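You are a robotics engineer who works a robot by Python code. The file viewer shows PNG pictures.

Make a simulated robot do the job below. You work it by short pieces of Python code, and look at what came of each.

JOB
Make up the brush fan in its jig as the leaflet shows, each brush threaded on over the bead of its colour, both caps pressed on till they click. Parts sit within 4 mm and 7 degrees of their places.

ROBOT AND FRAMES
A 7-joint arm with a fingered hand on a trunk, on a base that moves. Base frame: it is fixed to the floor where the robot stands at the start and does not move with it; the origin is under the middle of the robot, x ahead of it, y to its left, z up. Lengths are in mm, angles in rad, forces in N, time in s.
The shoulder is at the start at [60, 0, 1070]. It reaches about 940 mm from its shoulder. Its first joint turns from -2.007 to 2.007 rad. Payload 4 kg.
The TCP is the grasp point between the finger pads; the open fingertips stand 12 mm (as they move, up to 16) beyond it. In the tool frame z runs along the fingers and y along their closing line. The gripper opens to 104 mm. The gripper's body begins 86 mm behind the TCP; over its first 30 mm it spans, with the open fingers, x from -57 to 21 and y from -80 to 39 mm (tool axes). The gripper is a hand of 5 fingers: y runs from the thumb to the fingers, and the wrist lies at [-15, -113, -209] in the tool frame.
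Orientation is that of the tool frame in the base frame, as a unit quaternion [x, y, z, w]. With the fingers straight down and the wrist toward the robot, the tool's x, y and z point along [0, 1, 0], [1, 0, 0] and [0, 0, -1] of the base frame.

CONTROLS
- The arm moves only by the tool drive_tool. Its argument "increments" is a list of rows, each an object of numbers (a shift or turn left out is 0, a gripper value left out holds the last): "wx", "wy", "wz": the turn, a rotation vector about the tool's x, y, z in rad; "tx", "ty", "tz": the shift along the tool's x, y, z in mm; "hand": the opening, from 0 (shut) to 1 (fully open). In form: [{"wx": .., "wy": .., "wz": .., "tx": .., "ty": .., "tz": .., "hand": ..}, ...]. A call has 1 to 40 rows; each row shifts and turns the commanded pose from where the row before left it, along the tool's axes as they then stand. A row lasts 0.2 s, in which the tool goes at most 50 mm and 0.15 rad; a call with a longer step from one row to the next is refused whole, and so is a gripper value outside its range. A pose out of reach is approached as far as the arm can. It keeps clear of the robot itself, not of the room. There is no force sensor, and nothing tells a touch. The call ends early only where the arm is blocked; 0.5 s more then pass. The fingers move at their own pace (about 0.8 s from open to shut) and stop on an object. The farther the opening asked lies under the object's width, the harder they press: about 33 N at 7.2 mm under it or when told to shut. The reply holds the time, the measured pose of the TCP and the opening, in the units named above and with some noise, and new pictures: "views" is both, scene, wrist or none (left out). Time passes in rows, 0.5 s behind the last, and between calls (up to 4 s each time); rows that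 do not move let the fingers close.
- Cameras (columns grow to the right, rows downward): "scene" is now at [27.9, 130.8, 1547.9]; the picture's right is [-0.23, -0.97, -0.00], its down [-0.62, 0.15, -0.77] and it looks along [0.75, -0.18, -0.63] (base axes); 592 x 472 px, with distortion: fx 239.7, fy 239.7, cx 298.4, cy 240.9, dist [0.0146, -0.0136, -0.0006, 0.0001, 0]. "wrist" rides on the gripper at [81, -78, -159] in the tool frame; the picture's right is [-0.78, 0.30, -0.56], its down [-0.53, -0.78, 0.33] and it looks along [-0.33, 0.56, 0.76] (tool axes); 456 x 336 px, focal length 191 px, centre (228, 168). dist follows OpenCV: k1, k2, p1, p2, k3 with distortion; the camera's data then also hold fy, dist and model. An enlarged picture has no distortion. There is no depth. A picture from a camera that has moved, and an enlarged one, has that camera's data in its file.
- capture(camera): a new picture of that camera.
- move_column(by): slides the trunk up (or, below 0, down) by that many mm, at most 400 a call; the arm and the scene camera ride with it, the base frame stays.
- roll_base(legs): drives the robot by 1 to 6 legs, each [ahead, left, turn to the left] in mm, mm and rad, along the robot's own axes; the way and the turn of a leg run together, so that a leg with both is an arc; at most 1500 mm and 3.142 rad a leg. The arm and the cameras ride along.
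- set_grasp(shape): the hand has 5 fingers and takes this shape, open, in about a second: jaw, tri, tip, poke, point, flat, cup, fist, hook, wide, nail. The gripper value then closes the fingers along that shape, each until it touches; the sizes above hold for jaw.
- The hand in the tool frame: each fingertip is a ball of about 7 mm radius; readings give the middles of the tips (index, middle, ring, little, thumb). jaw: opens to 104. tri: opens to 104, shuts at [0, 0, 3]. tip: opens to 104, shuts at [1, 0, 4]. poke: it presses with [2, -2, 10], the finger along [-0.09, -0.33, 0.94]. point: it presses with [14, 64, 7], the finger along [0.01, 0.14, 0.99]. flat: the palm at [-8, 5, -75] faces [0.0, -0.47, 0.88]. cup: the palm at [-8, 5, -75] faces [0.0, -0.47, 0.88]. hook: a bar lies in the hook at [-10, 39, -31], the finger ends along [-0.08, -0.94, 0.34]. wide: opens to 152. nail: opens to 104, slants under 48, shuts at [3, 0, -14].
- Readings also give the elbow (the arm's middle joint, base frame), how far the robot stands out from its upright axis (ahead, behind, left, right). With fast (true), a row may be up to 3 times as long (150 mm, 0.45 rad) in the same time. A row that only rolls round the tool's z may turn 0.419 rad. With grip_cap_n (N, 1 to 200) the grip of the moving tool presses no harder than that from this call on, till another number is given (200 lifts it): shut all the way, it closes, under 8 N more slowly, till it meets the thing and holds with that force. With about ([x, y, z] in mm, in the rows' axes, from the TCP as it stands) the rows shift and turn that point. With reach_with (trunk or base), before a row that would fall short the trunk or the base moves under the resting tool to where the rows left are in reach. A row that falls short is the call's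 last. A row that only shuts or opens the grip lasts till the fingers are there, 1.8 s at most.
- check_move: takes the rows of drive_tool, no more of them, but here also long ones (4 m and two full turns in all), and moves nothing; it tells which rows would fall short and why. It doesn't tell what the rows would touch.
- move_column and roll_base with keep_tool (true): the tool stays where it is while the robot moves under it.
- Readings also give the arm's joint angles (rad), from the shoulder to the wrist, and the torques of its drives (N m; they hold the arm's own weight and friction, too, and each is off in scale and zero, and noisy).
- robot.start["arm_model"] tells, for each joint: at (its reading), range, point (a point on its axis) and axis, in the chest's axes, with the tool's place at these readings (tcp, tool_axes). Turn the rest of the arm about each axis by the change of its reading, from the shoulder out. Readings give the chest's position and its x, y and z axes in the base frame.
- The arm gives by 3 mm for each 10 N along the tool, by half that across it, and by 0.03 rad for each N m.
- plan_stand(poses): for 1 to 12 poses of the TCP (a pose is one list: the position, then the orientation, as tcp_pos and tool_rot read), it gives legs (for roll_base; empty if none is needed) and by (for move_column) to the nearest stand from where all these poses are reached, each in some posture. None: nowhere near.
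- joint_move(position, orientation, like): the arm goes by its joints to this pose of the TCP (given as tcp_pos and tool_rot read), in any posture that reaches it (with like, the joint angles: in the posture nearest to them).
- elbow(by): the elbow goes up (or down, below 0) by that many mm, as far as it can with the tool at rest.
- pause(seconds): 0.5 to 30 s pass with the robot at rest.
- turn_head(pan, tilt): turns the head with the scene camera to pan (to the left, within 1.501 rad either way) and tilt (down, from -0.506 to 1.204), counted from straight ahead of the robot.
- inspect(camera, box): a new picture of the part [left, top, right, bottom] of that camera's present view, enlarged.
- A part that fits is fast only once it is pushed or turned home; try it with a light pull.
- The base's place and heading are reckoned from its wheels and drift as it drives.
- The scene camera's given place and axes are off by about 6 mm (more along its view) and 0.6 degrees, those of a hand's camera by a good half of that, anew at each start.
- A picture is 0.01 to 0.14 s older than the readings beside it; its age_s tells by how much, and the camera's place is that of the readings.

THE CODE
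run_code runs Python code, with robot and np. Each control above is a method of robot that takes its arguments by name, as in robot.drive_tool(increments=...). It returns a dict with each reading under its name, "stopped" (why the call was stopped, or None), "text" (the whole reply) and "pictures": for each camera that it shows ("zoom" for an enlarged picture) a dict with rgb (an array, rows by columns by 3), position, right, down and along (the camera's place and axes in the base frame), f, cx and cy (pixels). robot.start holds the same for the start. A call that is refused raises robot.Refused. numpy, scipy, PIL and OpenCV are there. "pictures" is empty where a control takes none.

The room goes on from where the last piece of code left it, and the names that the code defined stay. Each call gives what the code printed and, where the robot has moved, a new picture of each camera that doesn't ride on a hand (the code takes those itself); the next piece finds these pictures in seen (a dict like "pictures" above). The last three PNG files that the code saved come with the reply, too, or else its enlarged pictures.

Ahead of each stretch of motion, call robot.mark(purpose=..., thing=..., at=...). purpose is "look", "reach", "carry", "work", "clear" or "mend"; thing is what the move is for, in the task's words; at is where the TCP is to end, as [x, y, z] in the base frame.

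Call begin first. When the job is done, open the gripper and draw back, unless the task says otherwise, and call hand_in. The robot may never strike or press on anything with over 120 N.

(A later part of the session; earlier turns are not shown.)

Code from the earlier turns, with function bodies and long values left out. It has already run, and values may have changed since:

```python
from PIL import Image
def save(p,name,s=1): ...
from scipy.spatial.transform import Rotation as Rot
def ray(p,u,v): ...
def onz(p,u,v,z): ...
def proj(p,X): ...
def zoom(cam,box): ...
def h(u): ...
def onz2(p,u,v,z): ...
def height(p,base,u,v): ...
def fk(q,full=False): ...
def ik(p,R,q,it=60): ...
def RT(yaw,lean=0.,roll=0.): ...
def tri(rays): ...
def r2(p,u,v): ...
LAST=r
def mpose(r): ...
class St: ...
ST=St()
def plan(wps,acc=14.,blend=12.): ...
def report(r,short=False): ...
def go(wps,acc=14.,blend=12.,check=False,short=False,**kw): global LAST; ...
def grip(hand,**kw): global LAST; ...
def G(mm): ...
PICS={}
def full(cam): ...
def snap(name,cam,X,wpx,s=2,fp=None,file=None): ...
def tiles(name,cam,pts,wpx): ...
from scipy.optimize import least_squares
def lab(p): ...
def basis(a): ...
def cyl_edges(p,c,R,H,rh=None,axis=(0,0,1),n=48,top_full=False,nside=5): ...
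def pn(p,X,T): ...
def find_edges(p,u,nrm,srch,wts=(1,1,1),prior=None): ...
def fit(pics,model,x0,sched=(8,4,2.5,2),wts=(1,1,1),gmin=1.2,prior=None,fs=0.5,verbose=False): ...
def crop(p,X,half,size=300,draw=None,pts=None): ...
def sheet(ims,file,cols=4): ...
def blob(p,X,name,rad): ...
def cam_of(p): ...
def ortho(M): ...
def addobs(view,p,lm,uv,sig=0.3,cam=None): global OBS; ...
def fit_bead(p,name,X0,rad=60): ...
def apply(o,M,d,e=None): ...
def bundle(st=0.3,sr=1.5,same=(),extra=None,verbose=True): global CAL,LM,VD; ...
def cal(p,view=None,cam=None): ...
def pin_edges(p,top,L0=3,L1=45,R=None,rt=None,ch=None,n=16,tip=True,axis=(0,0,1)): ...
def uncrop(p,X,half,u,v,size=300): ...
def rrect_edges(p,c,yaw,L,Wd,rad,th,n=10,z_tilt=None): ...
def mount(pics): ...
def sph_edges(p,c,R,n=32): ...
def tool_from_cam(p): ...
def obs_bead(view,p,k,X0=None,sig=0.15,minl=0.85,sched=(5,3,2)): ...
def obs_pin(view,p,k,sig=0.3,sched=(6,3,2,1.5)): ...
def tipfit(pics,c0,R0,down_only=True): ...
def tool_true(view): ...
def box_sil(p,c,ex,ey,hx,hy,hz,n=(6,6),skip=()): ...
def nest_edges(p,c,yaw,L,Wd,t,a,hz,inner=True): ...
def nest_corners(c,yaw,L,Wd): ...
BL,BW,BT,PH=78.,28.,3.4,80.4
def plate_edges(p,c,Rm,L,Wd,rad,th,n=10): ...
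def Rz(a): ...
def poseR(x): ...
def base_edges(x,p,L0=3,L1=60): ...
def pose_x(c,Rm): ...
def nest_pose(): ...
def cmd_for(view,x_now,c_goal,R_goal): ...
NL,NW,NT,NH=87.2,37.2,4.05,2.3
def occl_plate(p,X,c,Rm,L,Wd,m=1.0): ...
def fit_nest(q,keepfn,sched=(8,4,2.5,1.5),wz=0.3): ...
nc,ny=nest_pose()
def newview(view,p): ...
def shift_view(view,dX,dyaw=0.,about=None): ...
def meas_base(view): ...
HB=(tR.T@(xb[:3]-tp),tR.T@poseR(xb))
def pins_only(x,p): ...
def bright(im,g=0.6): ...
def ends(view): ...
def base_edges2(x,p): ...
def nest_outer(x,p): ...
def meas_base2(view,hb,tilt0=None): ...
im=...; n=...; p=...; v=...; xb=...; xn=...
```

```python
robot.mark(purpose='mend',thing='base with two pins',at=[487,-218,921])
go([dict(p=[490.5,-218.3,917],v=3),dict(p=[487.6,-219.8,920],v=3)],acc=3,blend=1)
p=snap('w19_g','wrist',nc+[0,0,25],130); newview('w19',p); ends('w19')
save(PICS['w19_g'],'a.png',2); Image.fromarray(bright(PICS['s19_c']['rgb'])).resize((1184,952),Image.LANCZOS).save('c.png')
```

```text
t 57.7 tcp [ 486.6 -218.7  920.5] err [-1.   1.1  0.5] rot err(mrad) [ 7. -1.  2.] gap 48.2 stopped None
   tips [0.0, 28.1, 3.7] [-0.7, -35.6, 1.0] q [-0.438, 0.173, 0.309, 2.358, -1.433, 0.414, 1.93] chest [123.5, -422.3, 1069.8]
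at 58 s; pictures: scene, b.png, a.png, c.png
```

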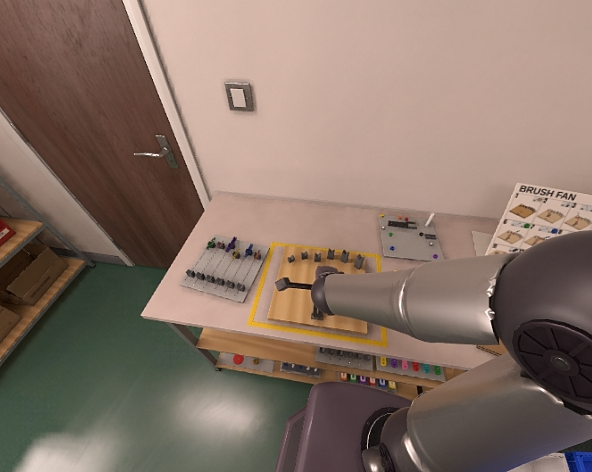

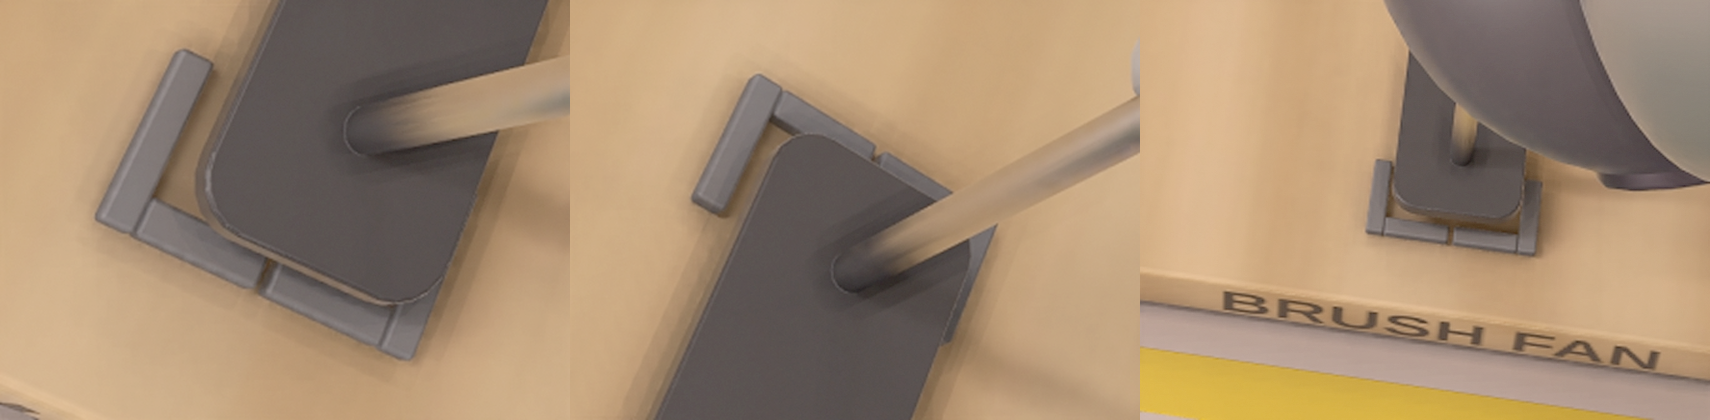

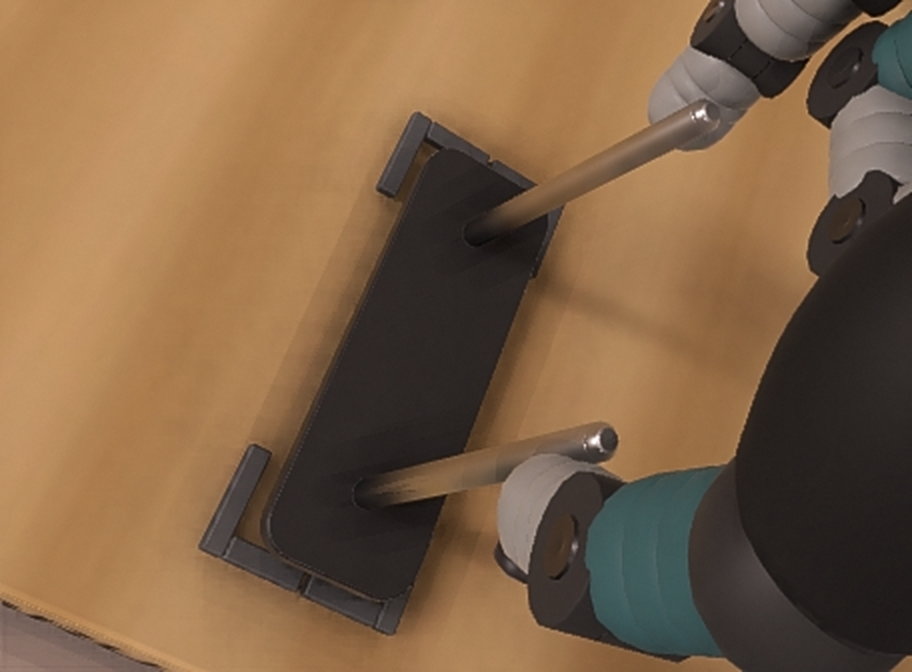

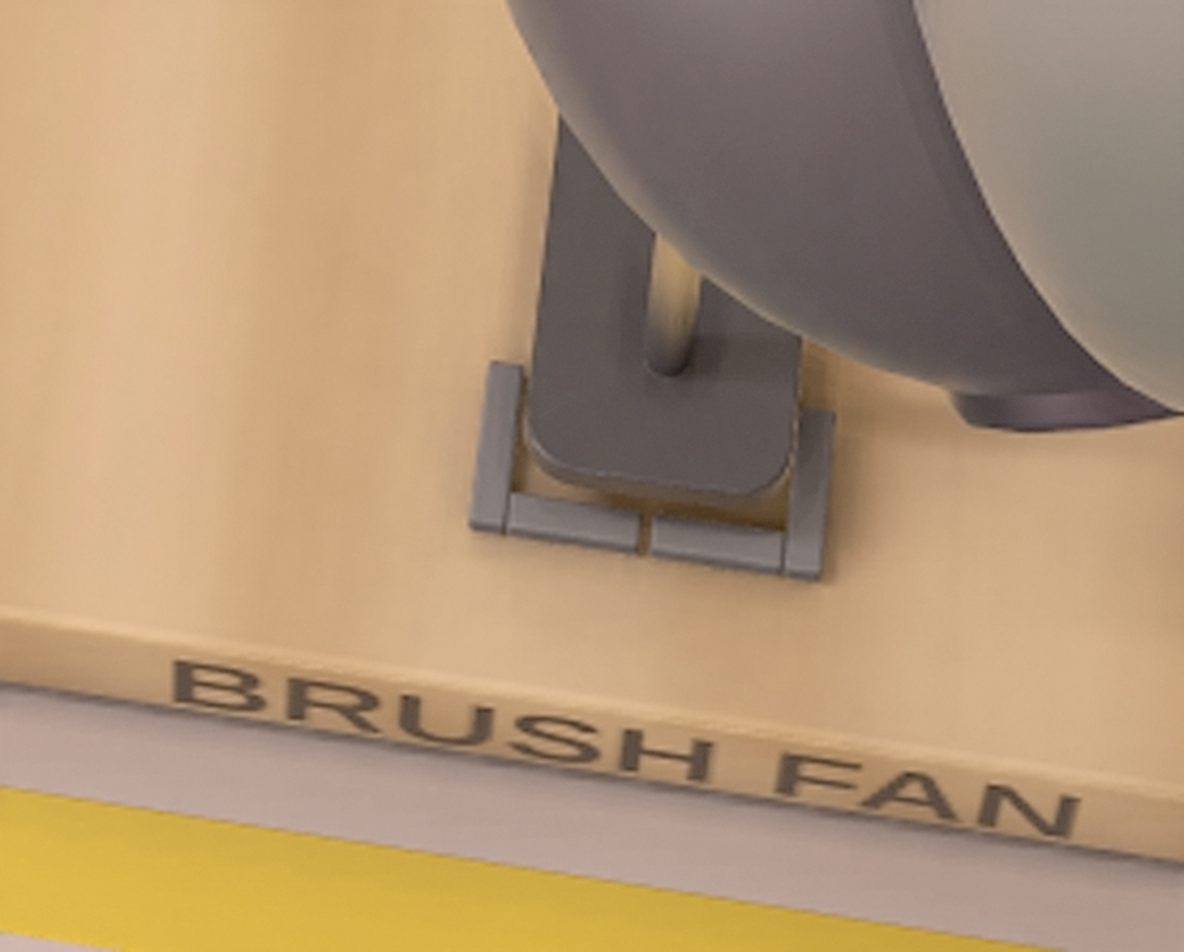

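```python
def vshift(X,T,d,about):
    if len(d)==3: return X+d,T
    Rm=Rot.from_rotvec(d[3:]*1e-3).as_matrix(); return (X-about)@Rm.T+about+d[:3],T@Rm.T
def base_feat(x,p,kind):
    Rm=poseR(x); c=np.array(x[:3]); ex,ey,ez=Rm.T; Xs=[];Ts=[]
    def line(a,b,n): Xs.append(a+np.outer(np.linspace(0,1,n),b-a)); Ts.append(np.tile((b-a)/np.linalg.norm(b-a),(n,1)))
    def foot(s):
        f=c+Rm@[25*s,0,BT]; d=np.array(p['position'])-f; ph=np.arctan2(d@ey,d@ex); t2=ph+np.linspace(-1.2,1.2,9)
        Xs.append(f+2.5*(np.outer(np.cos(t2),ex)+np.outer(np.sin(t2),ey))); Ts.append(np.outer(-np.sin(t2),ex)+np.outer(np.cos(t2),ey))
    B=lambda *a: c+Rm@np.array(a,float)
    if kind=='g':
        line(B(-20,14,0.2),B(20,14,0.2),16); line(B(-20,-14,BT-0.1),B(20,-14,BT-0.1),16)
        for s in (1,-1):
            a,b=pin_edges(p,B(25*s,0,PH),L0=3,L1=55 if s>0 else 66,axis=ez); Xs.append(a);Ts.append(b)
    if kind=='a':
        foot(-1); line(B(-22,14,0.2),B(-12,14,0.2),6); line(B(-22,-14,BT-0.1),B(-12,-14,BT-0.1),6)
    if kind=='b':
        foot(1); line(B(22,14,0.2),B(8,14,0.2),6); line(B(20,-14,BT-0.1),B(8,-14,BT-0.1),6); line(B(39,8,BT-0.1),B(39,0,BT-0.1),6)
    if kind=='s':
        foot(-1); line(B(-21,14,0.2),B(-2,14,0.2),12); line(B(-26,-14,BT-0.1),B(-20,-14,BT-0.1),6); line(B(-39,8,BT-0.2),B(-39,-8,BT-0.2),8)
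    return np.vstack(Xs),np.vstack(Ts)
def joint_base(view,x0,d0=np.zeros(3),s0=None,sched=(6,3,2),show=True):
    nc,ny=nest_pose(); ps=[]
    for kind,nm,vv in (('g',view+'_g',view),('a',view+'_a',view),('b',view+'_b',view),('s','s'+view[1:]+'_c',None)):
        q=cal(PICS[nm],vv); q['kind']=kind; X,T=nest_edges(q,nc,ny,NL,NW,NT,18,NH,inner=False)
        k=~occl_plate(q,X,np.array(x0[:3]),poseR(x0),BL,BW,1.0)
        if kind=='s': k&=X[:,0]<460
        if kind=='b': k&=X[:,1]>-220
        q['NX'],q['NT']=X[k],T[k]; ps.append(q)
    def md(x,p):
        X,T=base_feat(x,p,p['kind']); X=np.vstack([X,p['NX']]); T=np.vstack([T,p['NT']])
        return vshift(X,T,x[12:15] if p['kind']=='s' else x[6:12],nc)
    if s0 is None:
        xs,_=fit(ps[3:],lambda x,p:(p['NX']+x,p['NT']),np.zeros(3),sched=(8,4,2),prior=lambda x:x*0.5); s0=xs
    x,inf=fit(ps,md,np.r_[x0,d0,0,0,0,s0],sched=sched,gmin=0.35,prior=lambda x:np.r_[x[6:9]/1.5*0.3,x[9:12]/2*0.3,x[12:15]/0.7*0.3])
    Rn=Rz(ny); cs=np.array([Rn.T@(x[:3]+poseR(x)@[sx*39,sy*14,0]-nc)-[sx*39,sy*14,0] for sx in (1,-1) for sy in (1,-1)])
    print(view,'rel',Rn.T@(x[:3]-nc),'yaw',np.degrees(x[3]-ny).round(2),'tilt',np.degrees(x[4:6]),'corner z',cs[:,2],'med',round(inf['med'],2),inf['inl'],inf['n'],'dview',x[6:15],'cmd',PICS[view+'_g']['cmd'][0])
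    if show: sheet([bright(crop(p,[proj_c for proj_c in [md(x,p)[0].mean(0)]][0],hh,450,draw=md(x,p)[0])) for p,hh in zip(ps,(170,150,150,130))],'a.png',4)
    return x
def init_base(view,feet,tips,nuv):
    nc,ny=nest_pose(); q=cal(PICS[view+'_g'],view); cn=nest_corners(nc,ny,NL,NW)
    d=least_squares(lambda d:np.r_[np.concatenate([proj(q,cn[k]+d)-h(np.array(uv)) for k,uv in nuv.items()]),d*0.3],np.zeros(3)).x
    def rs(x):
        Rm=poseR(x); return np.concatenate([proj(q,x[:3]+Rm@[25*s,0,z]+d)-h(np.array(uv)) for s,z,uv in ((1,BT,feet[0]),(-1,BT,feet[1]),(1,PH,tips[0]),(-1,PH,tips[1]))])
    return least_squares(rs,np.r_[nc+[0,0,4],ny,0,0]).x,d
x0,d0=init_base('w19',[(478,233),(368,494)],[(707,115),(607,440)],dict(n1=(417,113),n3=(199,545),n4=(391,632))); print(x0[:3]-nc,np.degrees(x0[3:]),d0)
xj=joint_base('w19',x0,d0)
```

```text
[-2.12 -0.67  7.58] [ 7.18 -0.83  0.64] [ 1.88 -0.73 -1.79]
w19 rel [-2.06  0.35  6.44] yaw 0.67 tilt [-0.48  1.06] corner z [5.6  5.77 7.11 7.28] med 0.19 261 291 dview [ 1.1  -0.56  0.73  0.15 -2.68 -1.15  1.02  0.   -2.07] cmd [ 487.6 -219.8  920. ]
at 58 s; pictures: a.png
```

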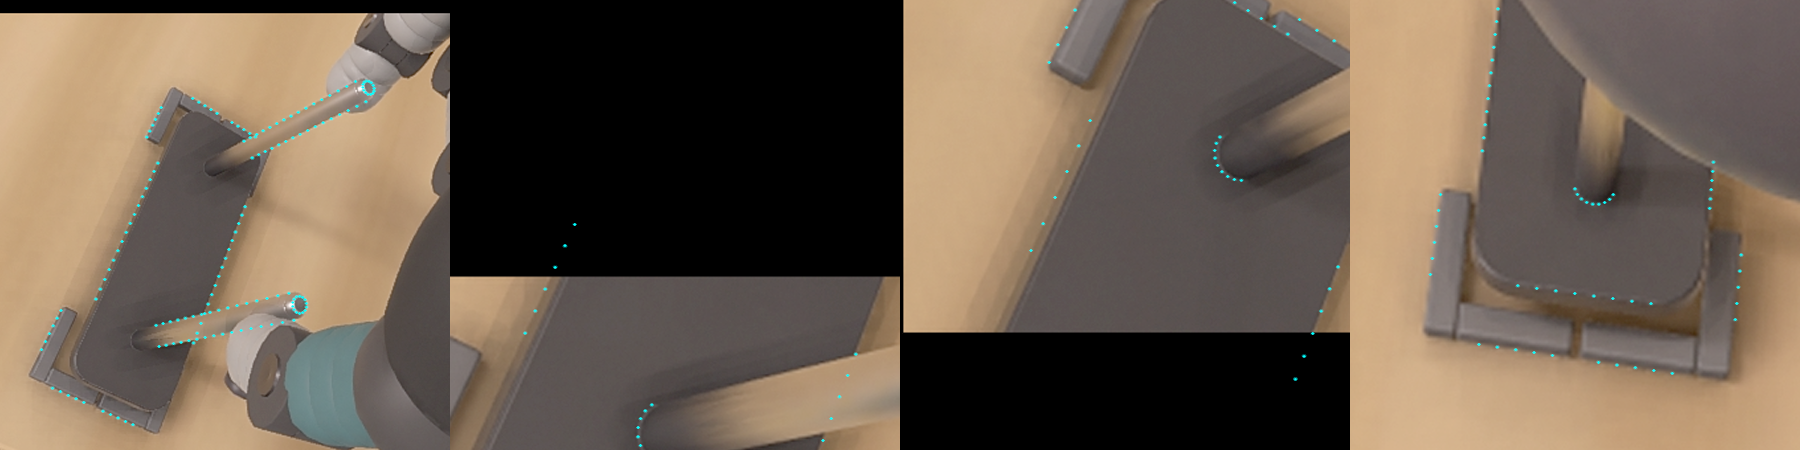

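```python
def fit(pics,model,x0,sched=(1.5,0.8,0.5,0.35),wts=(1,1,1),gmin=1.0,prior=None,fs=0.08,minpx=1.5):
    """edge fit; sched and residuals in mm at the thing; prior(x) gives residuals in the same measure"""
    x=np.array(x0,float)
    for srch in sched:
        obs=[]
        for p in pics:
            m=model(x,p); u,nr=pn(p,m[0],m[1]); sc=p['f']/np.mean((m[0]-p['position'])@p['along'])
            e,st=find_edges(p,u,nr,max(srch*sc,minpx),wts,prior=max(srch*sc,minpx)*1.2); g=p.get('gmin',gmin); wv=np.clip(st/(3*g),0,1)*(st>g)
            if len(m)>2 and m[2].dtype==float: wv=wv*m[2]
            if 'mask' in p: wv=wv*p['mask'](e)
            obs.append((e,nr,wv*min(1,sc/4)**0.5,sc))
        def raw(x): return [((np.atleast_2d(proj(p,model(x,p)[0]))-e)*nr).sum(1)/sc for p,(e,nr,wv,sc) in zip(pics,obs)]
        def res(x):
            o=[r*ob[2] for r,ob in zip(raw(x),obs)]
            if prior: o.append(np.atleast_1d(prior(x)))
            return np.concatenate(o)
        s=least_squares(res,x,loss='cauchy',f_scale=max(fs,srch/4),x_scale='jac'); x=s.x
    rr=raw(x); per=[(int(((np.abs(r)<max(0.15,0.5/ob[3]))&(ob[2]>0)).sum()),len(r)) for r,ob in zip(rr,obs)]
    al=np.concatenate([r[ob[2]>0] for r,ob in zip(rr,obs)])
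    info=dict(med=float(np.median(np.abs(al))) if len(al) else 9,per=per,inl=sum(a for a,b in per),n=sum(b for a,b in per),obs=obs)
    try: info['sd']=np.sqrt(np.diag(np.linalg.inv(s.jac.T@s.jac)))*0.1
    except Exception: info['sd']=None
    return x,info
def base_feat(x,p,kind,bw=28.,bt=3.5):
    Rm=poseR(x); c=np.array(x[:3])+Rm[:,2]*(3.5-bt); ex,ey,ez=Rm.T; Xs=[];Ts=[]; w=bw/2
    def line(a,b,n): Xs.append(a+np.outer(np.linspace(0,1,n),b-a)); Ts.append(np.tile((b-a)/np.linalg.norm(b-a),(n,1)))
    def foot(s):
        f=c+Rm@[25*s,0,bt]; d=np.array(p['position'])-f; ph=np.arctan2(d@ey,d@ex); t2=ph+np.linspace(-1.2,1.2,9)
        Xs.append(f+2.5*(np.outer(np.cos(t2),ex)+np.outer(np.sin(t2),ey))); Ts.append(np.outer(-np.sin(t2),ex)+np.outer(np.cos(t2),ey))
    B=lambda *a: c+Rm@np.array(a,float)
    def pin(s,L0,L1,n,tip):
        a,b=pin_edges(p,B(25*s,0,bt+77),L0=L0,L1=L1,n=n,tip=tip,axis=ez); Xs.append(a);Ts.append(b)
    if kind=='g':
        line(B(-20,w,0.2),B(20,w,0.2),16); line(B(-20,-w,bt-0.1),B(15,-w,bt-0.1),16); pin(1,3,45,12,True); pin(-1,3,10,4,True); pin(-1,45,66,8,False)
    if kind=='a':
        foot(-1); line(B(-30,w,0.2),B(-19,w,0.2),8); line(B(-21,-w,bt-0.1),B(-17,-w,bt-0.1),4); pin(-1,52,66,6,False)
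    if kind=='b':
        foot(1); line(B(32,w,0.2),B(8,w,0.2),12); line(B(20,-w,bt-0.1),B(8,-w,bt-0.1),8); line(B(39,8,bt-0.1),B(39,0,bt-0.1),6); pin(1,35,66,8,False)
    if kind=='s':
        foot(-1); line(B(-21,w,0.2),B(-2,w,0.2),12); line(B(-26,-w,bt-0.1),B(-21,-w,bt-0.1),6); line(B(-39,8,bt-0.2),B(-39,-8,bt-0.2),8); pin(-1,60,68,4,False)
    return np.vstack(Xs),np.vstack(Ts)
def joint_base(view,x0,d0=np.zeros(3),s0=None,sched=(1.6,1.0,0.5,0.3),show=True,dims=(28,3.5),free=False):
    nc,ny=nest_pose(); ps=[]
    for kind,nm,vv in (('g',view+'_g',view),('a',view+'_a',view),('b',view+'_b',view),('s','s'+view[1:]+'_c',None)):
        q=cal(PICS[nm],vv); q['kind']=kind; X,T=nest_edges(q,nc,ny,NL,NW,NT,18,NH,inner=False)
        k=~occl_plate(q,X,np.array(x0[:3]),poseR(x0),BL,BW,1.0)
        if kind in 'sa': k&=X[:,0]<460
        if kind=='b': k&=(X[:,1]>-220)&(X[:,0]>490)
        q['NX'],q['NT']=X[k],T[k]; q['gmin']=0.8 if kind!='g' else 1.0; ps.append(q)
    def md(x,p):
        X,T=base_feat(x,p,p['kind'],x[15],x[16]); X=np.vstack([X,p['NX']]); T=np.vstack([T,p['NT']])
        return vshift(X,T,x[12:15] if p['kind']=='s' else x[6:12],nc)
    if s0 is None:
        s0,_=fit(ps[3:],lambda x,p:(p['NX']+x,p['NT']),np.zeros(3),sched=(1.6,0.8,0.4),prior=lambda x:x*0.2)
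    x,inf=fit(ps,md,np.r_[x0,d0,0,0,0,s0,dims],sched=sched,prior=lambda x:np.r_[x[6:9]/1.5*0.05,x[9:12]/2*0.05,x[12:15]/0.7*0.05,(x[15:17]-dims)*(0.02 if free else 5)])
    Rn=Rz(ny); cs=np.array([Rn.T@(x[:3]+poseR(x)@[sx*39,sy*14,3.5-x[16]]-nc)-[sx*39,sy*14,0] for sx in (1,-1) for sy in (1,-1)])
    print(view,'rel',Rn.T@(x[:3]-nc),'yaw',np.degrees(x[3]-ny).round(2),'tilt',np.degrees(x[4:6]),'corner z',cs[:,2],'med',round(inf['med'],2),inf['per'],'dview',x[6:15],'dims',x[15:],'cmd',PICS[view+'_g']['cmd'][0])
    if show:
        ims=[]
        for p,hh in zip(ps,(170,200,200,130)):
            E=md(x,p)[0]; cc=E.mean(0) if p['kind'] in 'gs' else onz(p,228,168,845); ims.append(bright(crop(p,cc,hh,480,draw=E)))
        sheet(ims,'a.png',2)
    return x
xj=joint_base('w19',x0,d0,free=True)
```

```text
w19 rel [-2.32  0.37  6.67] yaw 0.62 tilt [-0.34  1.36] corner z [5.38 5.47 7.28 7.36] med 0.04 [(122, 140), (44, 49), (58, 65), (62, 64)] dview [ 1.15 -0.57  0.54 -3.27 -5.58 -1.57  0.14 -0.09 -0.01] dims [27.78  3.79] cmd [ 487.6 -219.8  920. ]
at 58 s; pictures: a.png
```

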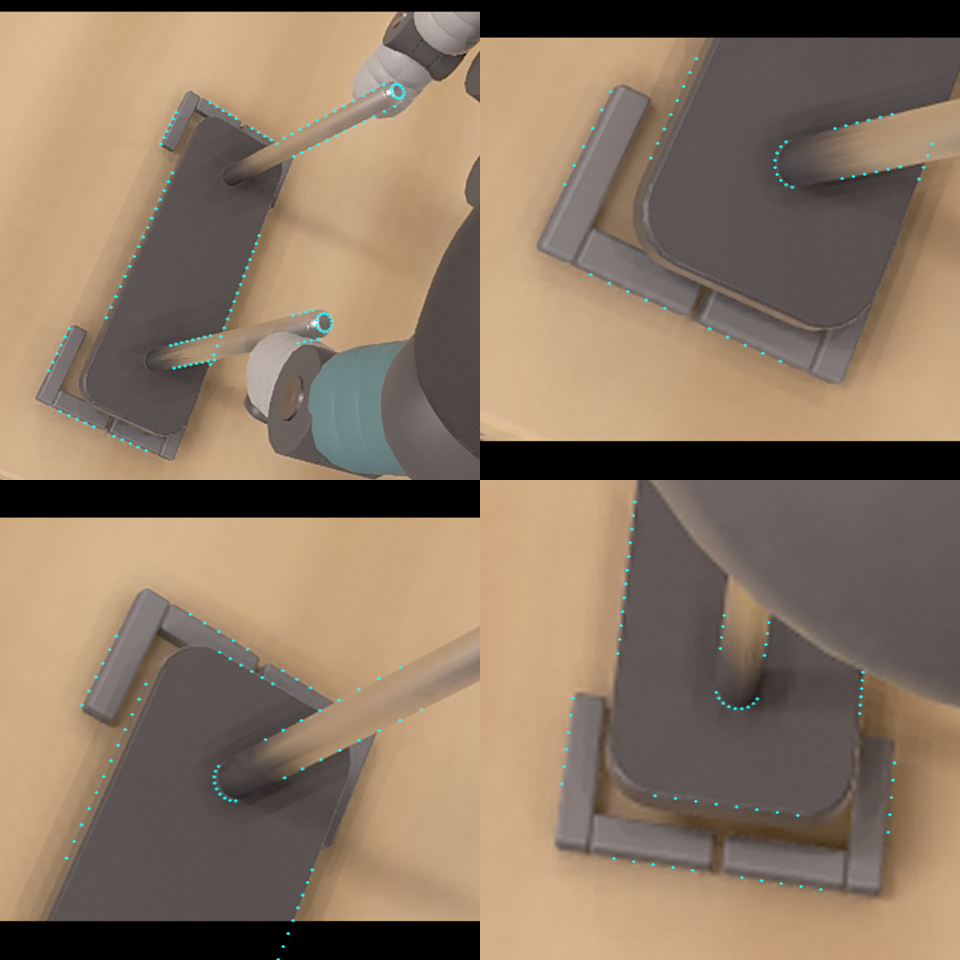

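```python
def servo_base(xj,view,zgoal,gain=1.0,rgain=1.0):
    nc,ny=nest_pose(); tp,tR=tool_true(view); tp=tp-xj[6:9]
    dR=Rot.from_rotvec(Rot.from_matrix(Rz(ny)@poseR(xj).T).as_rotvec()*rgain).as_matrix()
    c=np.array(xj[:3]); goal=c+np.r_[(nc-c)[:2]*gain,nc[2]+zgoal-c[2]]
    dp=goal+dR@(tp-c)-tp; print('step',dp,np.degrees(Rot.from_matrix(dR).as_rotvec()))
    go(dict(p=ST.p+dp,R=dR@ST.R,v=2),acc=2,short=True)
    return np.r_[pose_x(goal,dR@poseR(xj))]
def look_base(view,xg,**kw):
    p=snap(view+'_g','wrist',nc+[0,0,25],130); newview(view,p); ends(view)
    q=cal(p,view); c,y=nest_pose(); X,T=nest_edges(q,c,y,NL,NW,NT,18,NH,inner=False); k=~occl_plate(q,X,xg[:3],poseR(xg),BL,BW,2.0)
    d,_=fit([q],lambda x,p:(X[k]+x,T[k]),np.zeros(3),sched=(2.5,1.2,0.5),prior=lambda x:x*0.1)
    return joint_base(view,xg[:6],d,dims=(27.8,3.8),**kw)
xg=servo_base(xj,'w19',3.4)
xj=look_base('w20',xg); print(LAST['fingertips'][0],LAST['fingertips'][4])
```

```text
step [ 0.61 -0.56 -3.2 ] [ 0.33 -1.36 -0.62]
t 60.2 tcp [ 488.7 -217.8  917.4] err [0.49 2.56 0.6 ] rot err(mrad) [2. 3. 1.] gap 48.6 stopped None
w20 rel [ 0.95 -1.52  4.06] yaw 1.78 tilt [-1.22 -1.76] corner z [4.47 5.18 2.34 3.05] med 0.05 [(121, 142), (47, 54), (50, 57), (39, 64)] dview [ 0.87  0.11 -1.97  1.56 10.11 -2.46  1.81  0.1  -3.76] dims [27.72  3.8 ] cmd [ 488.21 -220.36  916.8 ]
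[0.2, 28.8, 4.5] [-1.7, -35.8, 2.9]
at 60 s; pictures: scene, b.png, a.png
```

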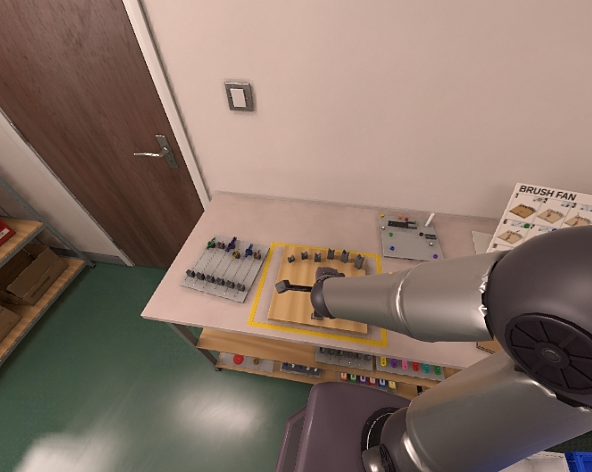

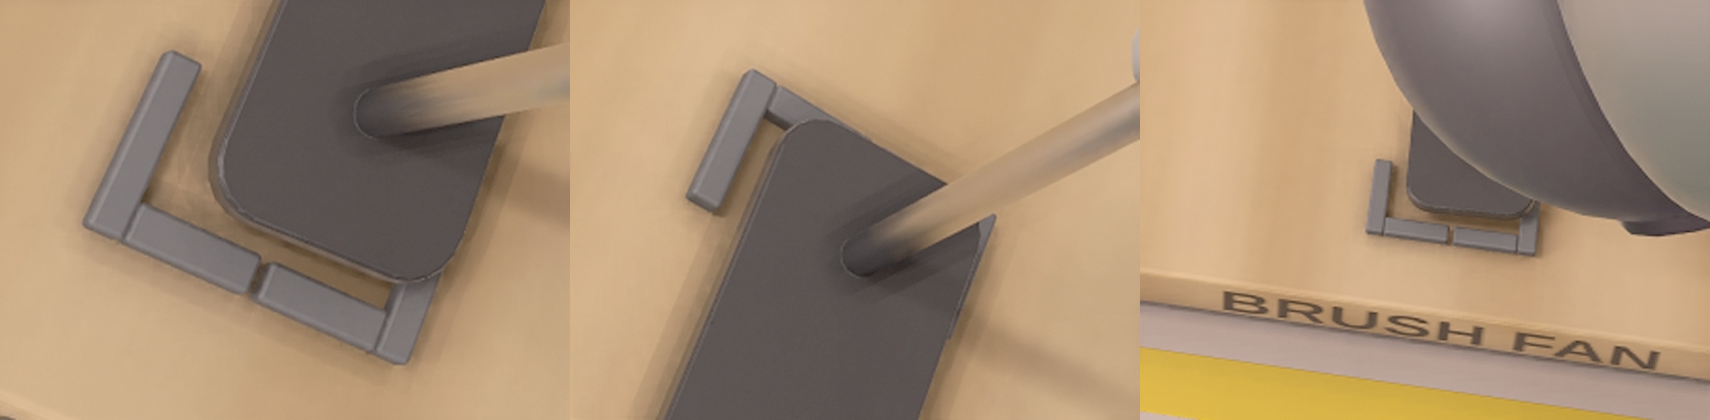

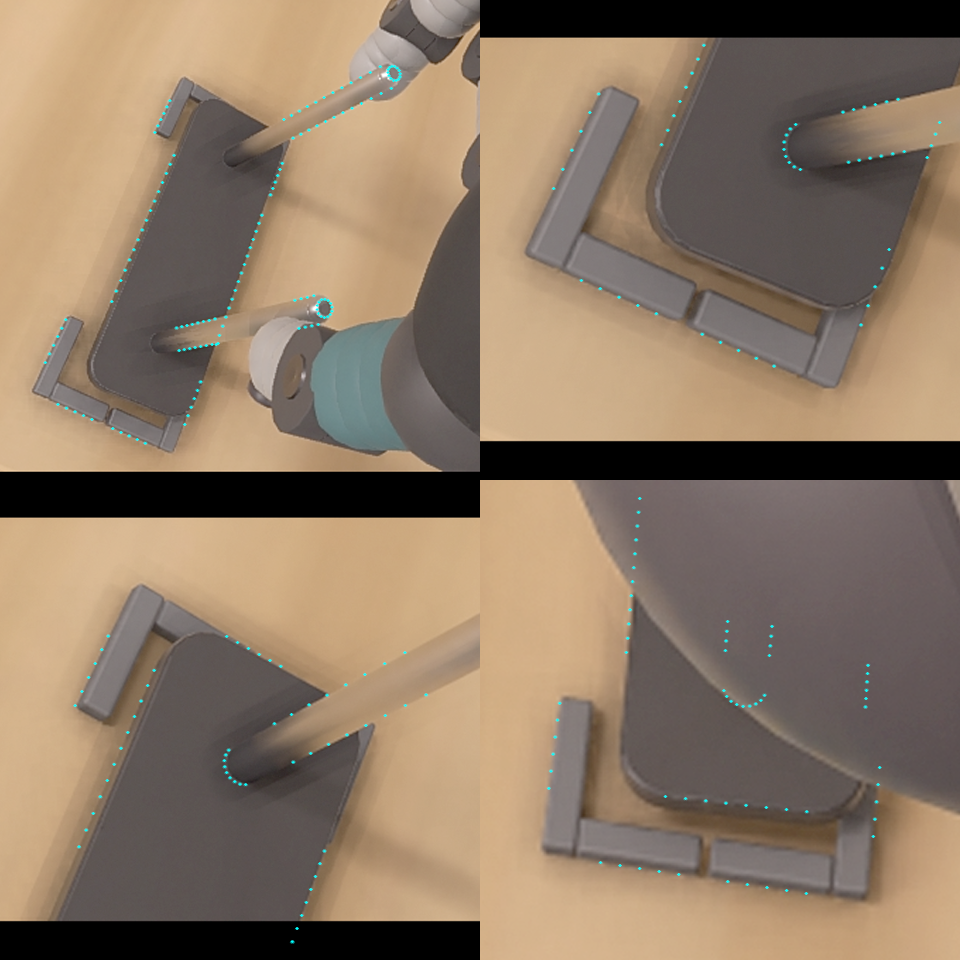

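```python
def base_to(xj,view,off,roll,pitch,yaw=0.,v=3,run=True):
    nc,ny=nest_pose(); tp,tR=tool_true(view); tp=tp-xj[6:9]
    Rg=Rz(ny)@Rot.from_euler('xyz',[roll,pitch,yaw],degrees=True).as_matrix(); dR=Rg@poseR(xj).T
    c=np.array(xj[:3]); goal=nc+Rz(ny)@np.array(off,float); dp=goal+dR@(tp-c)-tp
    w=dict(p=ST.p+dp,R=dR@ST.R,v=v)
    if run: go(w,acc=3,short=True)
    return pose_x(goal,Rg),w
robot.mark(purpose='carry',thing='base with two pins',at=[487,-218,911])
xg,_=base_to(xj,'w20',[1.6,-2.2,4.4],-6,-2.5,v=8)
def look_base_w(view,xg,sched=(2.5,1.2,0.5,0.3)):
    p=snap(view+'_g','wrist',nc+[0,0,25],130); newview(view,p); ends(view)
    q=cal(p,view); c,y=nest_pose(); X,T=nest_edges(q,c,y,NL,NW,NT,18,NH,inner=False); k=~occl_plate(q,X,xg[:3],poseR(xg),BL,BW,2.0)
    d,_=fit([q],lambda x,p:(X[k]+x,T[k]),np.zeros(3),sched=(2.5,1.2,0.5),prior=lambda x:x*0.1)
    return joint_base(view,xg[:6],d,s0=np.array([0,0,500.]) if False else np.zeros(3),dims=(27.8,3.8),sched=sched)
xj=look_base_w('w21',xg); print(LAST['fingertips'][0],LAST['fingertips'][4])
```

```text
t 66.3 tcp [ 486.8 -212.9  919. ] err [-0.35  2.55  2.07] rot err(mrad) [ 2. -0.  3.] gap 47.7 stopped None
w21 rel [ 4.23 -1.66 -0.33] yaw 0.1 tilt [-4.49 -2.66] corner z [-0.34  1.98 -3.25 -0.93] med 0.06 [(103, 131), (37, 49), (51, 58), (14, 64)] dview [ 0.37 -0.64 -1.26  0.75 -0.16 -1.58  0.22  0.43 -0.14] dims [29.72  3.8 ] cmd [ 487.15 -215.45  916.93]
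[0.3, 27.8, 5.0] [-0.5, -36.0, 2.9]
at 66 s; pictures: scene, b.png, a.png
```

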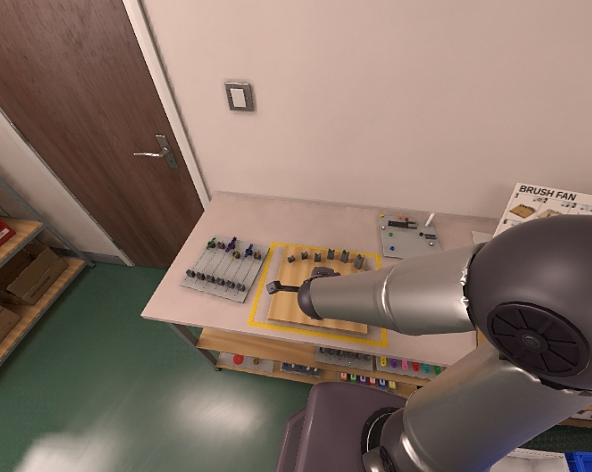

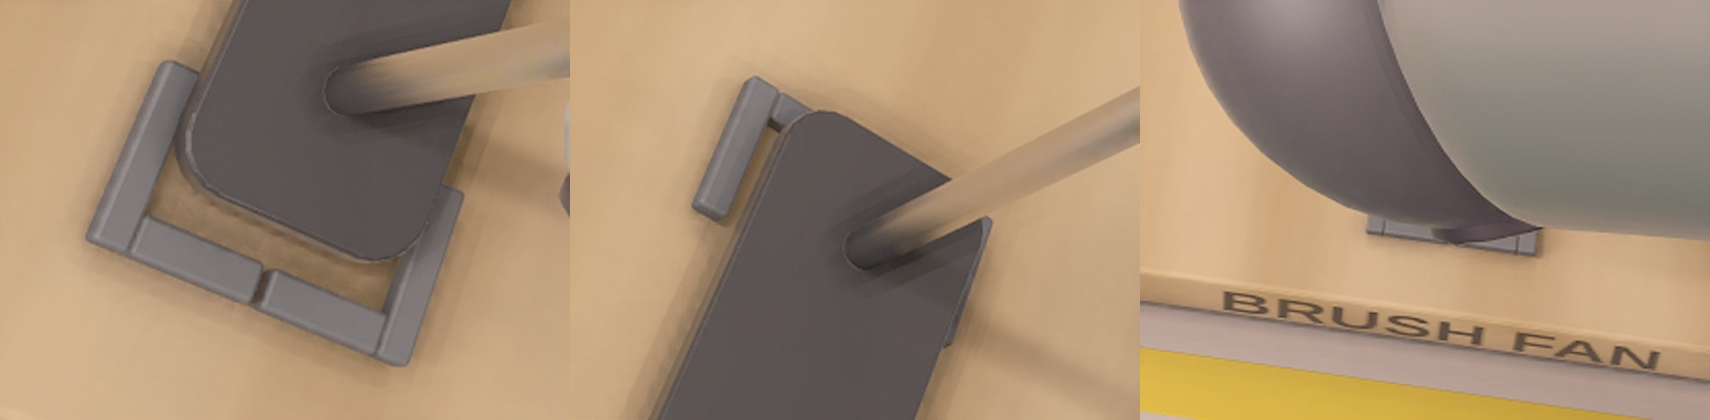

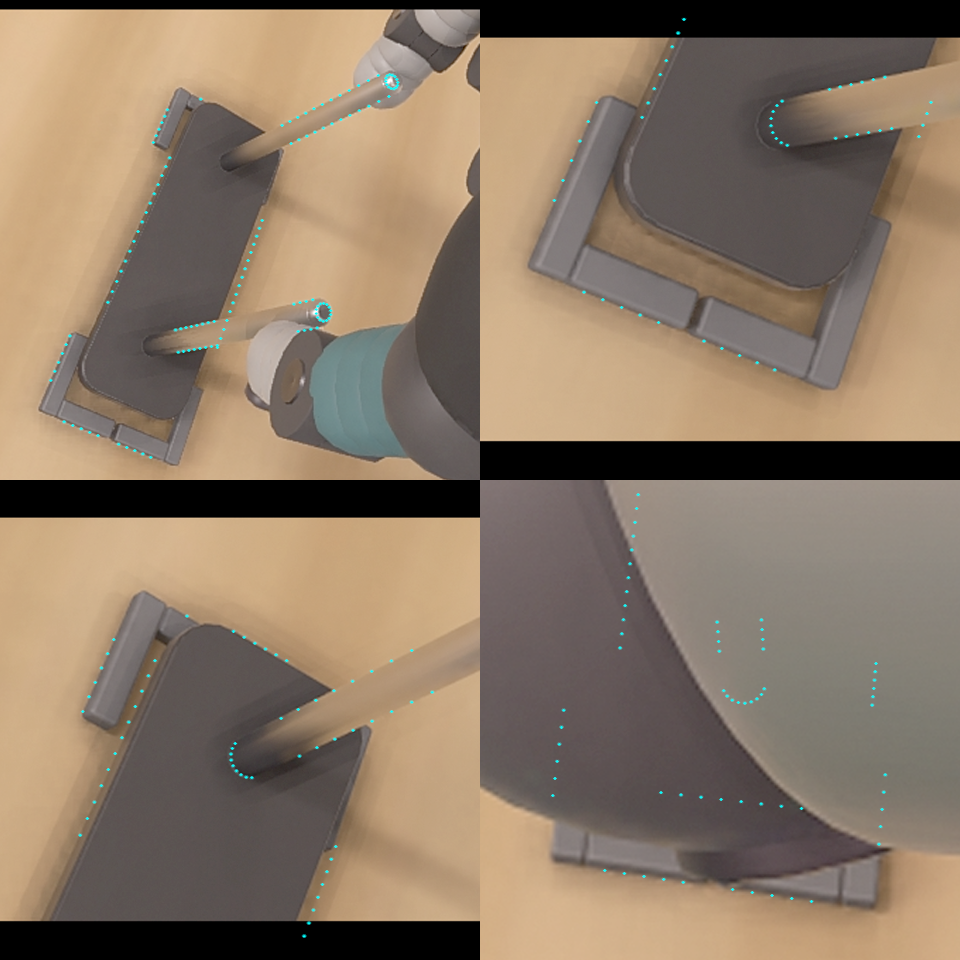

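```python
def fit(pics,model,x0,sched=(1.5,0.8,0.5,0.35),wts=(1,1,1),gmin=1.0,prior=None,fs=0.08,minpx=1.5,step=1e-3):
    """edge fit; sched and residuals in mm at the thing; prior(x) gives residuals in the same measure (not robustified)"""
    x=np.array(x0,float)
    for srch in sched:
        obs=[]
        for p in pics:
            m=model(x,p); u,nr=pn(p,m[0],m[1]); sc=p['f']/np.mean((m[0]-p['position'])@p['along'])
            e,st=find_edges(p,u,nr,max(srch*sc,minpx),wts,prior=max(srch*sc,minpx)*1.2); g=p.get('gmin',gmin); wv=np.clip(st/(3*g),0,1)*(st>g)
            if len(m)>2 and m[2].dtype==float: wv=wv*m[2]
            if 'mask' in p: wv=wv*p['mask'](e)
            obs.append((e,nr,wv*min(1,sc/4)**0.5,sc))
        def raw(x): return [((np.atleast_2d(proj(p,model(x,p)[0]))-e)*nr).sum(1)/sc for p,(e,nr,wv,sc) in zip(pics,obs)]
        w0=np.concatenate([ob[2] for ob in obs]); nobs=len(w0)
        def res(x): return np.r_[np.concatenate(raw(x)),np.atleast_1d(prior(x)) if prior else []]
        for outer in range(2):
            r0=res(x); Jm=np.stack([(res(x+np.eye(len(x))[i]*step*0.1)-r0)/(step*0.1) for i in range(len(x))],1); dx=np.zeros(len(x))
            for k,c in enumerate(np.geomspace(max(srch,fs),max(fs,srch/5),8) if outer==0 else [max(fs,srch/5)]*4):
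                r=r0+Jm@dx; w=np.ones(len(r)); w[:nobs]=w0/np.sqrt(1+(r[:nobs]/c)**2)
                A=Jm*w[:,None]; dx=np.linalg.solve(A.T@A+1e-9*np.eye(len(x)),-A.T@(r0*w))
            x=x+dx
    rr=raw(x); per=[(int(((np.abs(r)<max(0.15,0.5/ob[3]))&(ob[2]>0)).sum()),len(r)) for r,ob in zip(rr,obs)]
    al=np.concatenate([r[ob[2]>0] for r,ob in zip(rr,obs)])
    info=dict(med=float(np.median(np.abs(al))) if len(al) else 9,per=per,inl=sum(a for a,b in per),n=sum(b for a,b in per),obs=obs,score=float(sum((ob[2]*np.exp(-0.5*(r/max(0.12,0.4/ob[3]))**2)).sum() for r,ob in zip(rr,obs))))
    try: info['sd']=np.sqrt(np.diag(np.linalg.inv(A.T@A)))*0.1
    except Exception: info['sd']=None
    return x,info
def wrist_base(view,xg,starts=None):
    nc,ny=nest_pose(); ps=[]
    for kind in 'gab':
        q=cal(PICS[view+'_'+kind],view); q['kind']=kind; X,T=nest_edges(q,nc,ny,NL,NW,NT,18,NH,inner=False)
        k=~occl_plate(q,X,np.array(xg[:3]),poseR(xg),BL+3,BW,2.0)
        if kind=='a': k&=X[:,0]<460
        if kind=='b': k&=(X[:,1]>-220)&(X[:,0]>490)
        q['NX'],q['NT']=X[k],T[k]; q['gmin']=0.8; ps.append(q)
    d,inf=fit(ps,lambda x,p:vshift(p['NX'],p['NT'],x,nc),np.zeros(6),sched=(2.5,1.2,0.5,0.3),prior=lambda x:np.r_[x[:3]*0.04,x[3:]*0.04]); print('nest',d,inf['per'])
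    md=lambda x,p: vshift(*base_feat(x,p,p['kind'],27.8,3.8),d,nc)
    out=[]
    for dx in (0,2,-2):
        for dy in (0,2,-2):
            x0=np.array(xg[:6])+[dx,dy,0,0,dy/72,-dx/72]; x,inf=fit(ps,md,x0,sched=(1.5,0.8,0.4,0.3),prior=lambda x:(x[2]-xg[2])*0.03); out.append((inf['score'],x,inf))
    out.sort(key=lambda o:-o[0]); _,x,inf=out[0]
    Rn=Rz(ny); cs=np.array([Rn.T@(x[:3]+poseR(x)@[sx*39,sy*14,-0.3]-nc)-[sx*39,sy*14,0] for sx in (1,-1) for sy in (1,-1)])
    tl=Rn.T@[x[4],x[5],0]
    print(view,'rel',Rn.T@(x[:3]-nc),'yaw',np.degrees(x[3]-ny).round(2),'roll,pitch',np.degrees(tl[:2]),'corners z (FL,FR,NL,NR)',cs[:,2],'med',round(inf['med'],2),inf['per'],[round(o[0]) for o in out])
    sheet([bright(crop(p,md(x,p)[0].mean(0) if p['kind']=='g' else onz(p,228,168,845),hh,480,draw=np.vstack([md(x,p)[0],vshift(p['NX'],p['NT'],d,nc)[0]]))) for p,hh in zip(ps,(170,170,170))],'a.png',3)
    return np.r_[x,d]
xj=wrist_base('w21',xg)
```

```text
nest [ 0.11 -0.2   0.09  0.09 -0.34 -1.3 ] [(22, 22), (16, 16), (6, 6)]
w21 rel [2.35 0.61 1.97] yaw -1.39 roll,pitch [-3.88 -1.44] corners z (FL,FR,NL,NR) [ 1.78  3.66 -0.31  1.57] med 0.05 [(91, 108), (21, 33), (41, 51)] [129, 122, 80, 77, 70, 63, 61, 40, 39]
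at 66 s; pictures: a.png
```

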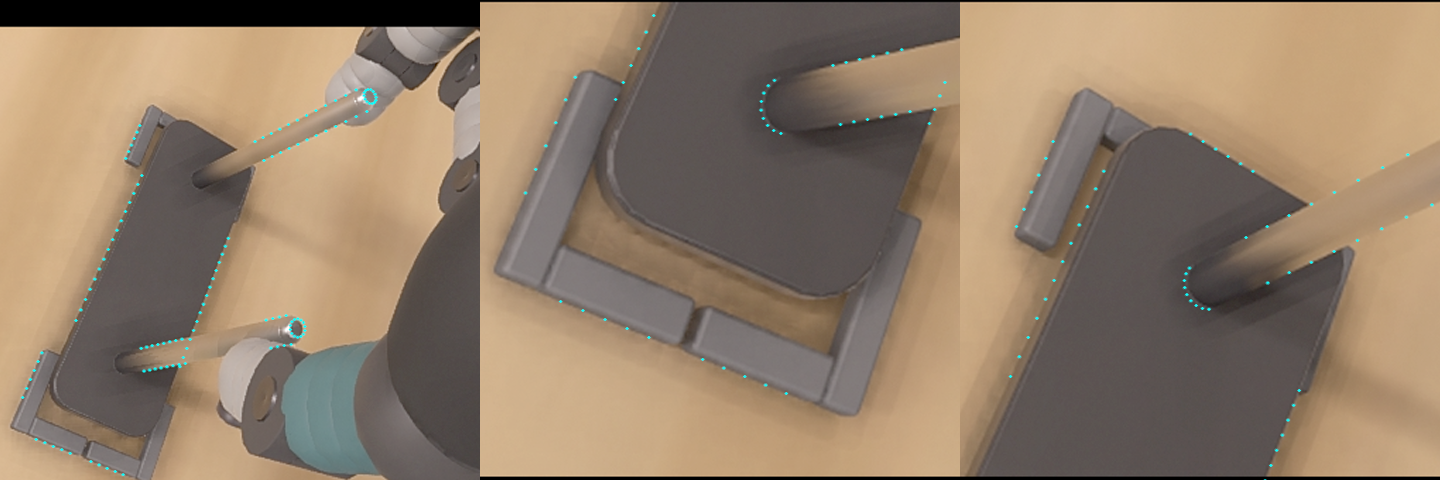

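```python
p0=ST.p.copy()
go([dict(p=p0+[0.1,-3.3,0],R=Rz(np.radians(0.8))@ST.R,v=2.5),dict(p=p0+[0.1,-3.4,-3.0],v=2)],acc=3,blend=0.5,short=True)
xg=xj[:6]+np.r_[0,-3.4,-1.8,np.radians(0.8),0,0]
def look_w(view,xg):
    p=snap(view+'_g','wrist',nc+[0,0,25],130); newview(view,p); ends(view); print(LAST['fingertips'][0],LAST['fingertips'][4],LAST['joint torques']); return wrist_base(view,xg)
xj=look_w('w22',xg)
```

```text
t 67.4 tcp [ 486.6 -214.8  915.1] err [-0.65  4.05  1.17] rot err(mrad) [1. 0. 5.] gap 47.5 stopped None
[0.3, 27.8, 5.0] [-0.5, -36.0, 2.9] [-0.25, -5.75, 0.04, -4.47, -0.38, 0.56, 0.06]
nest [ 1.93  1.24  0.    0.04 -0.04 -0.37] [(22, 22), (16, 16), (6, 6)]
w22 rel [ 1.01 -2.68  0.7 ] yaw -0.46 roll,pitch [-4.29 -1.13] corners z (FL,FR,NL,NR) [ 0.15  2.24 -1.43  0.66] med 0.06 [(89, 108), (23, 33), (42, 51)] [128, 126, 126, 125, 123, 121, 121, 121, 116]
at 67 s; pictures: scene, b.png, a.png
```

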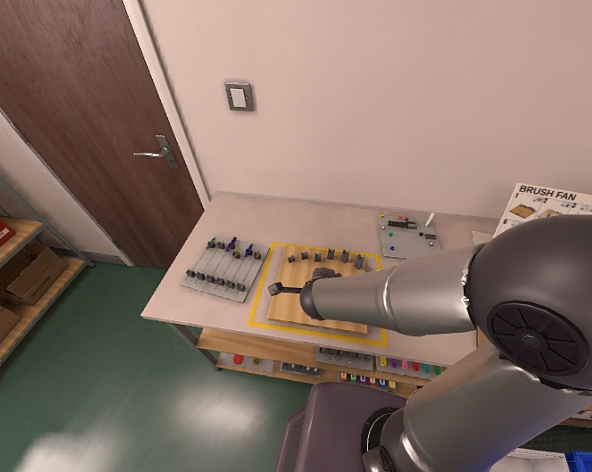

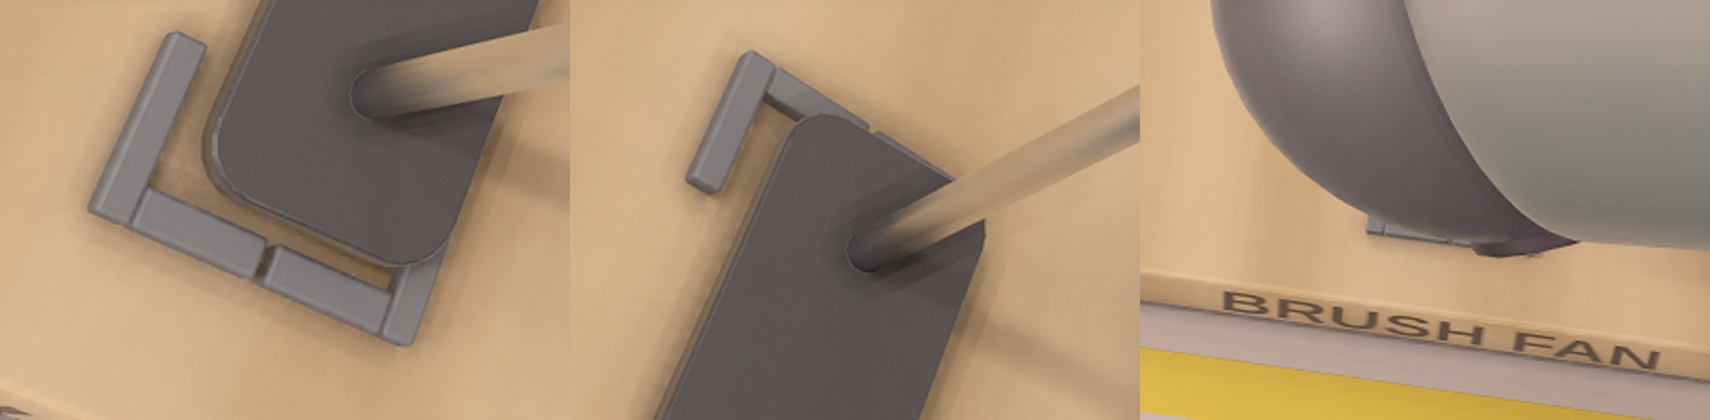

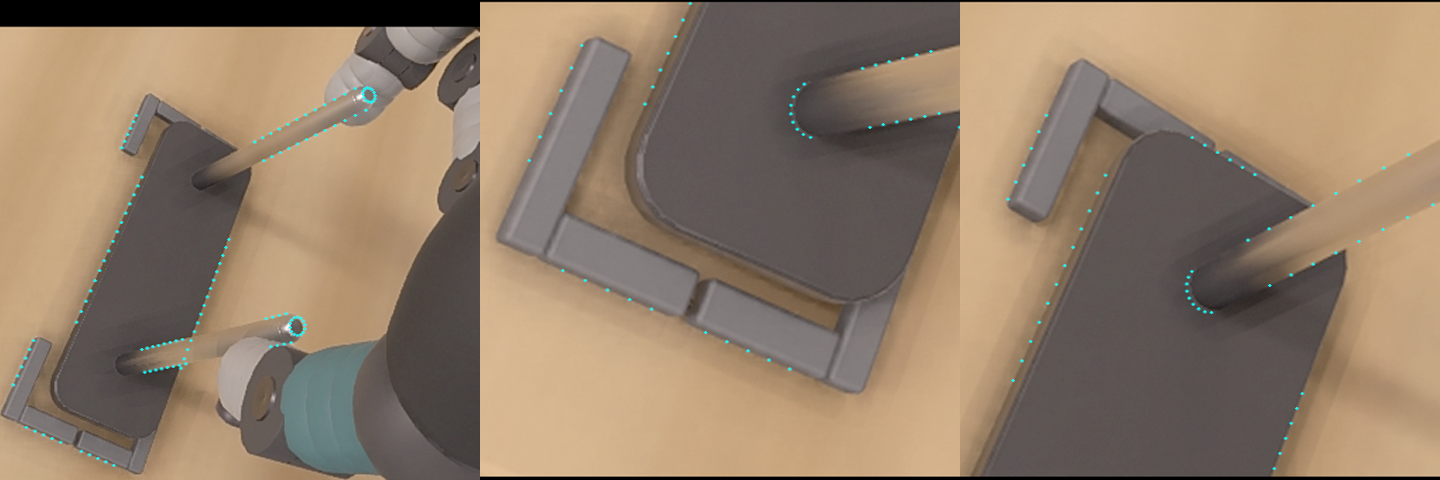

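```python
go(dict(p=ST.p+Rz(ny)@[-1.7,3.8,-0.5],v=1.5),acc=2,short=True)
xg=xj[:6]+np.r_[Rz(ny)@[-1.4,3.2,-0.5],0,0,0]
xj=look_w('w23',xg)
```

```text
t 68.4 tcp [ 485.1 -213.3  914.5] err [-0.04  1.96  1.07] rot err(mrad) [1. 0. 5.] gap 47.6 stopped None
[0.3, 27.8, 5.0] [-0.5, -36.0, 2.9] [-0.32, -5.65, 0.55, -4.39, -0.23, 0.5, 0.09]
nest [ 1.25  0.48 -1.42  0.26 -0.88 -1.61] [(28, 34), (21, 21), (6, 6)]
w23 rel [ 0.81 -2.22  1.96] yaw -0.44 roll,pitch [-6.82 -2.03] corners z (FL,FR,NL,NR) [ 1.42  4.74 -1.41  1.91] med 0.05 [(95, 108), (22, 33), (42, 51)] [129, 125, 125, 77, 73, 73, 52, 49, 47]
at 68 s; pictures: scene, b.png, a.png
```

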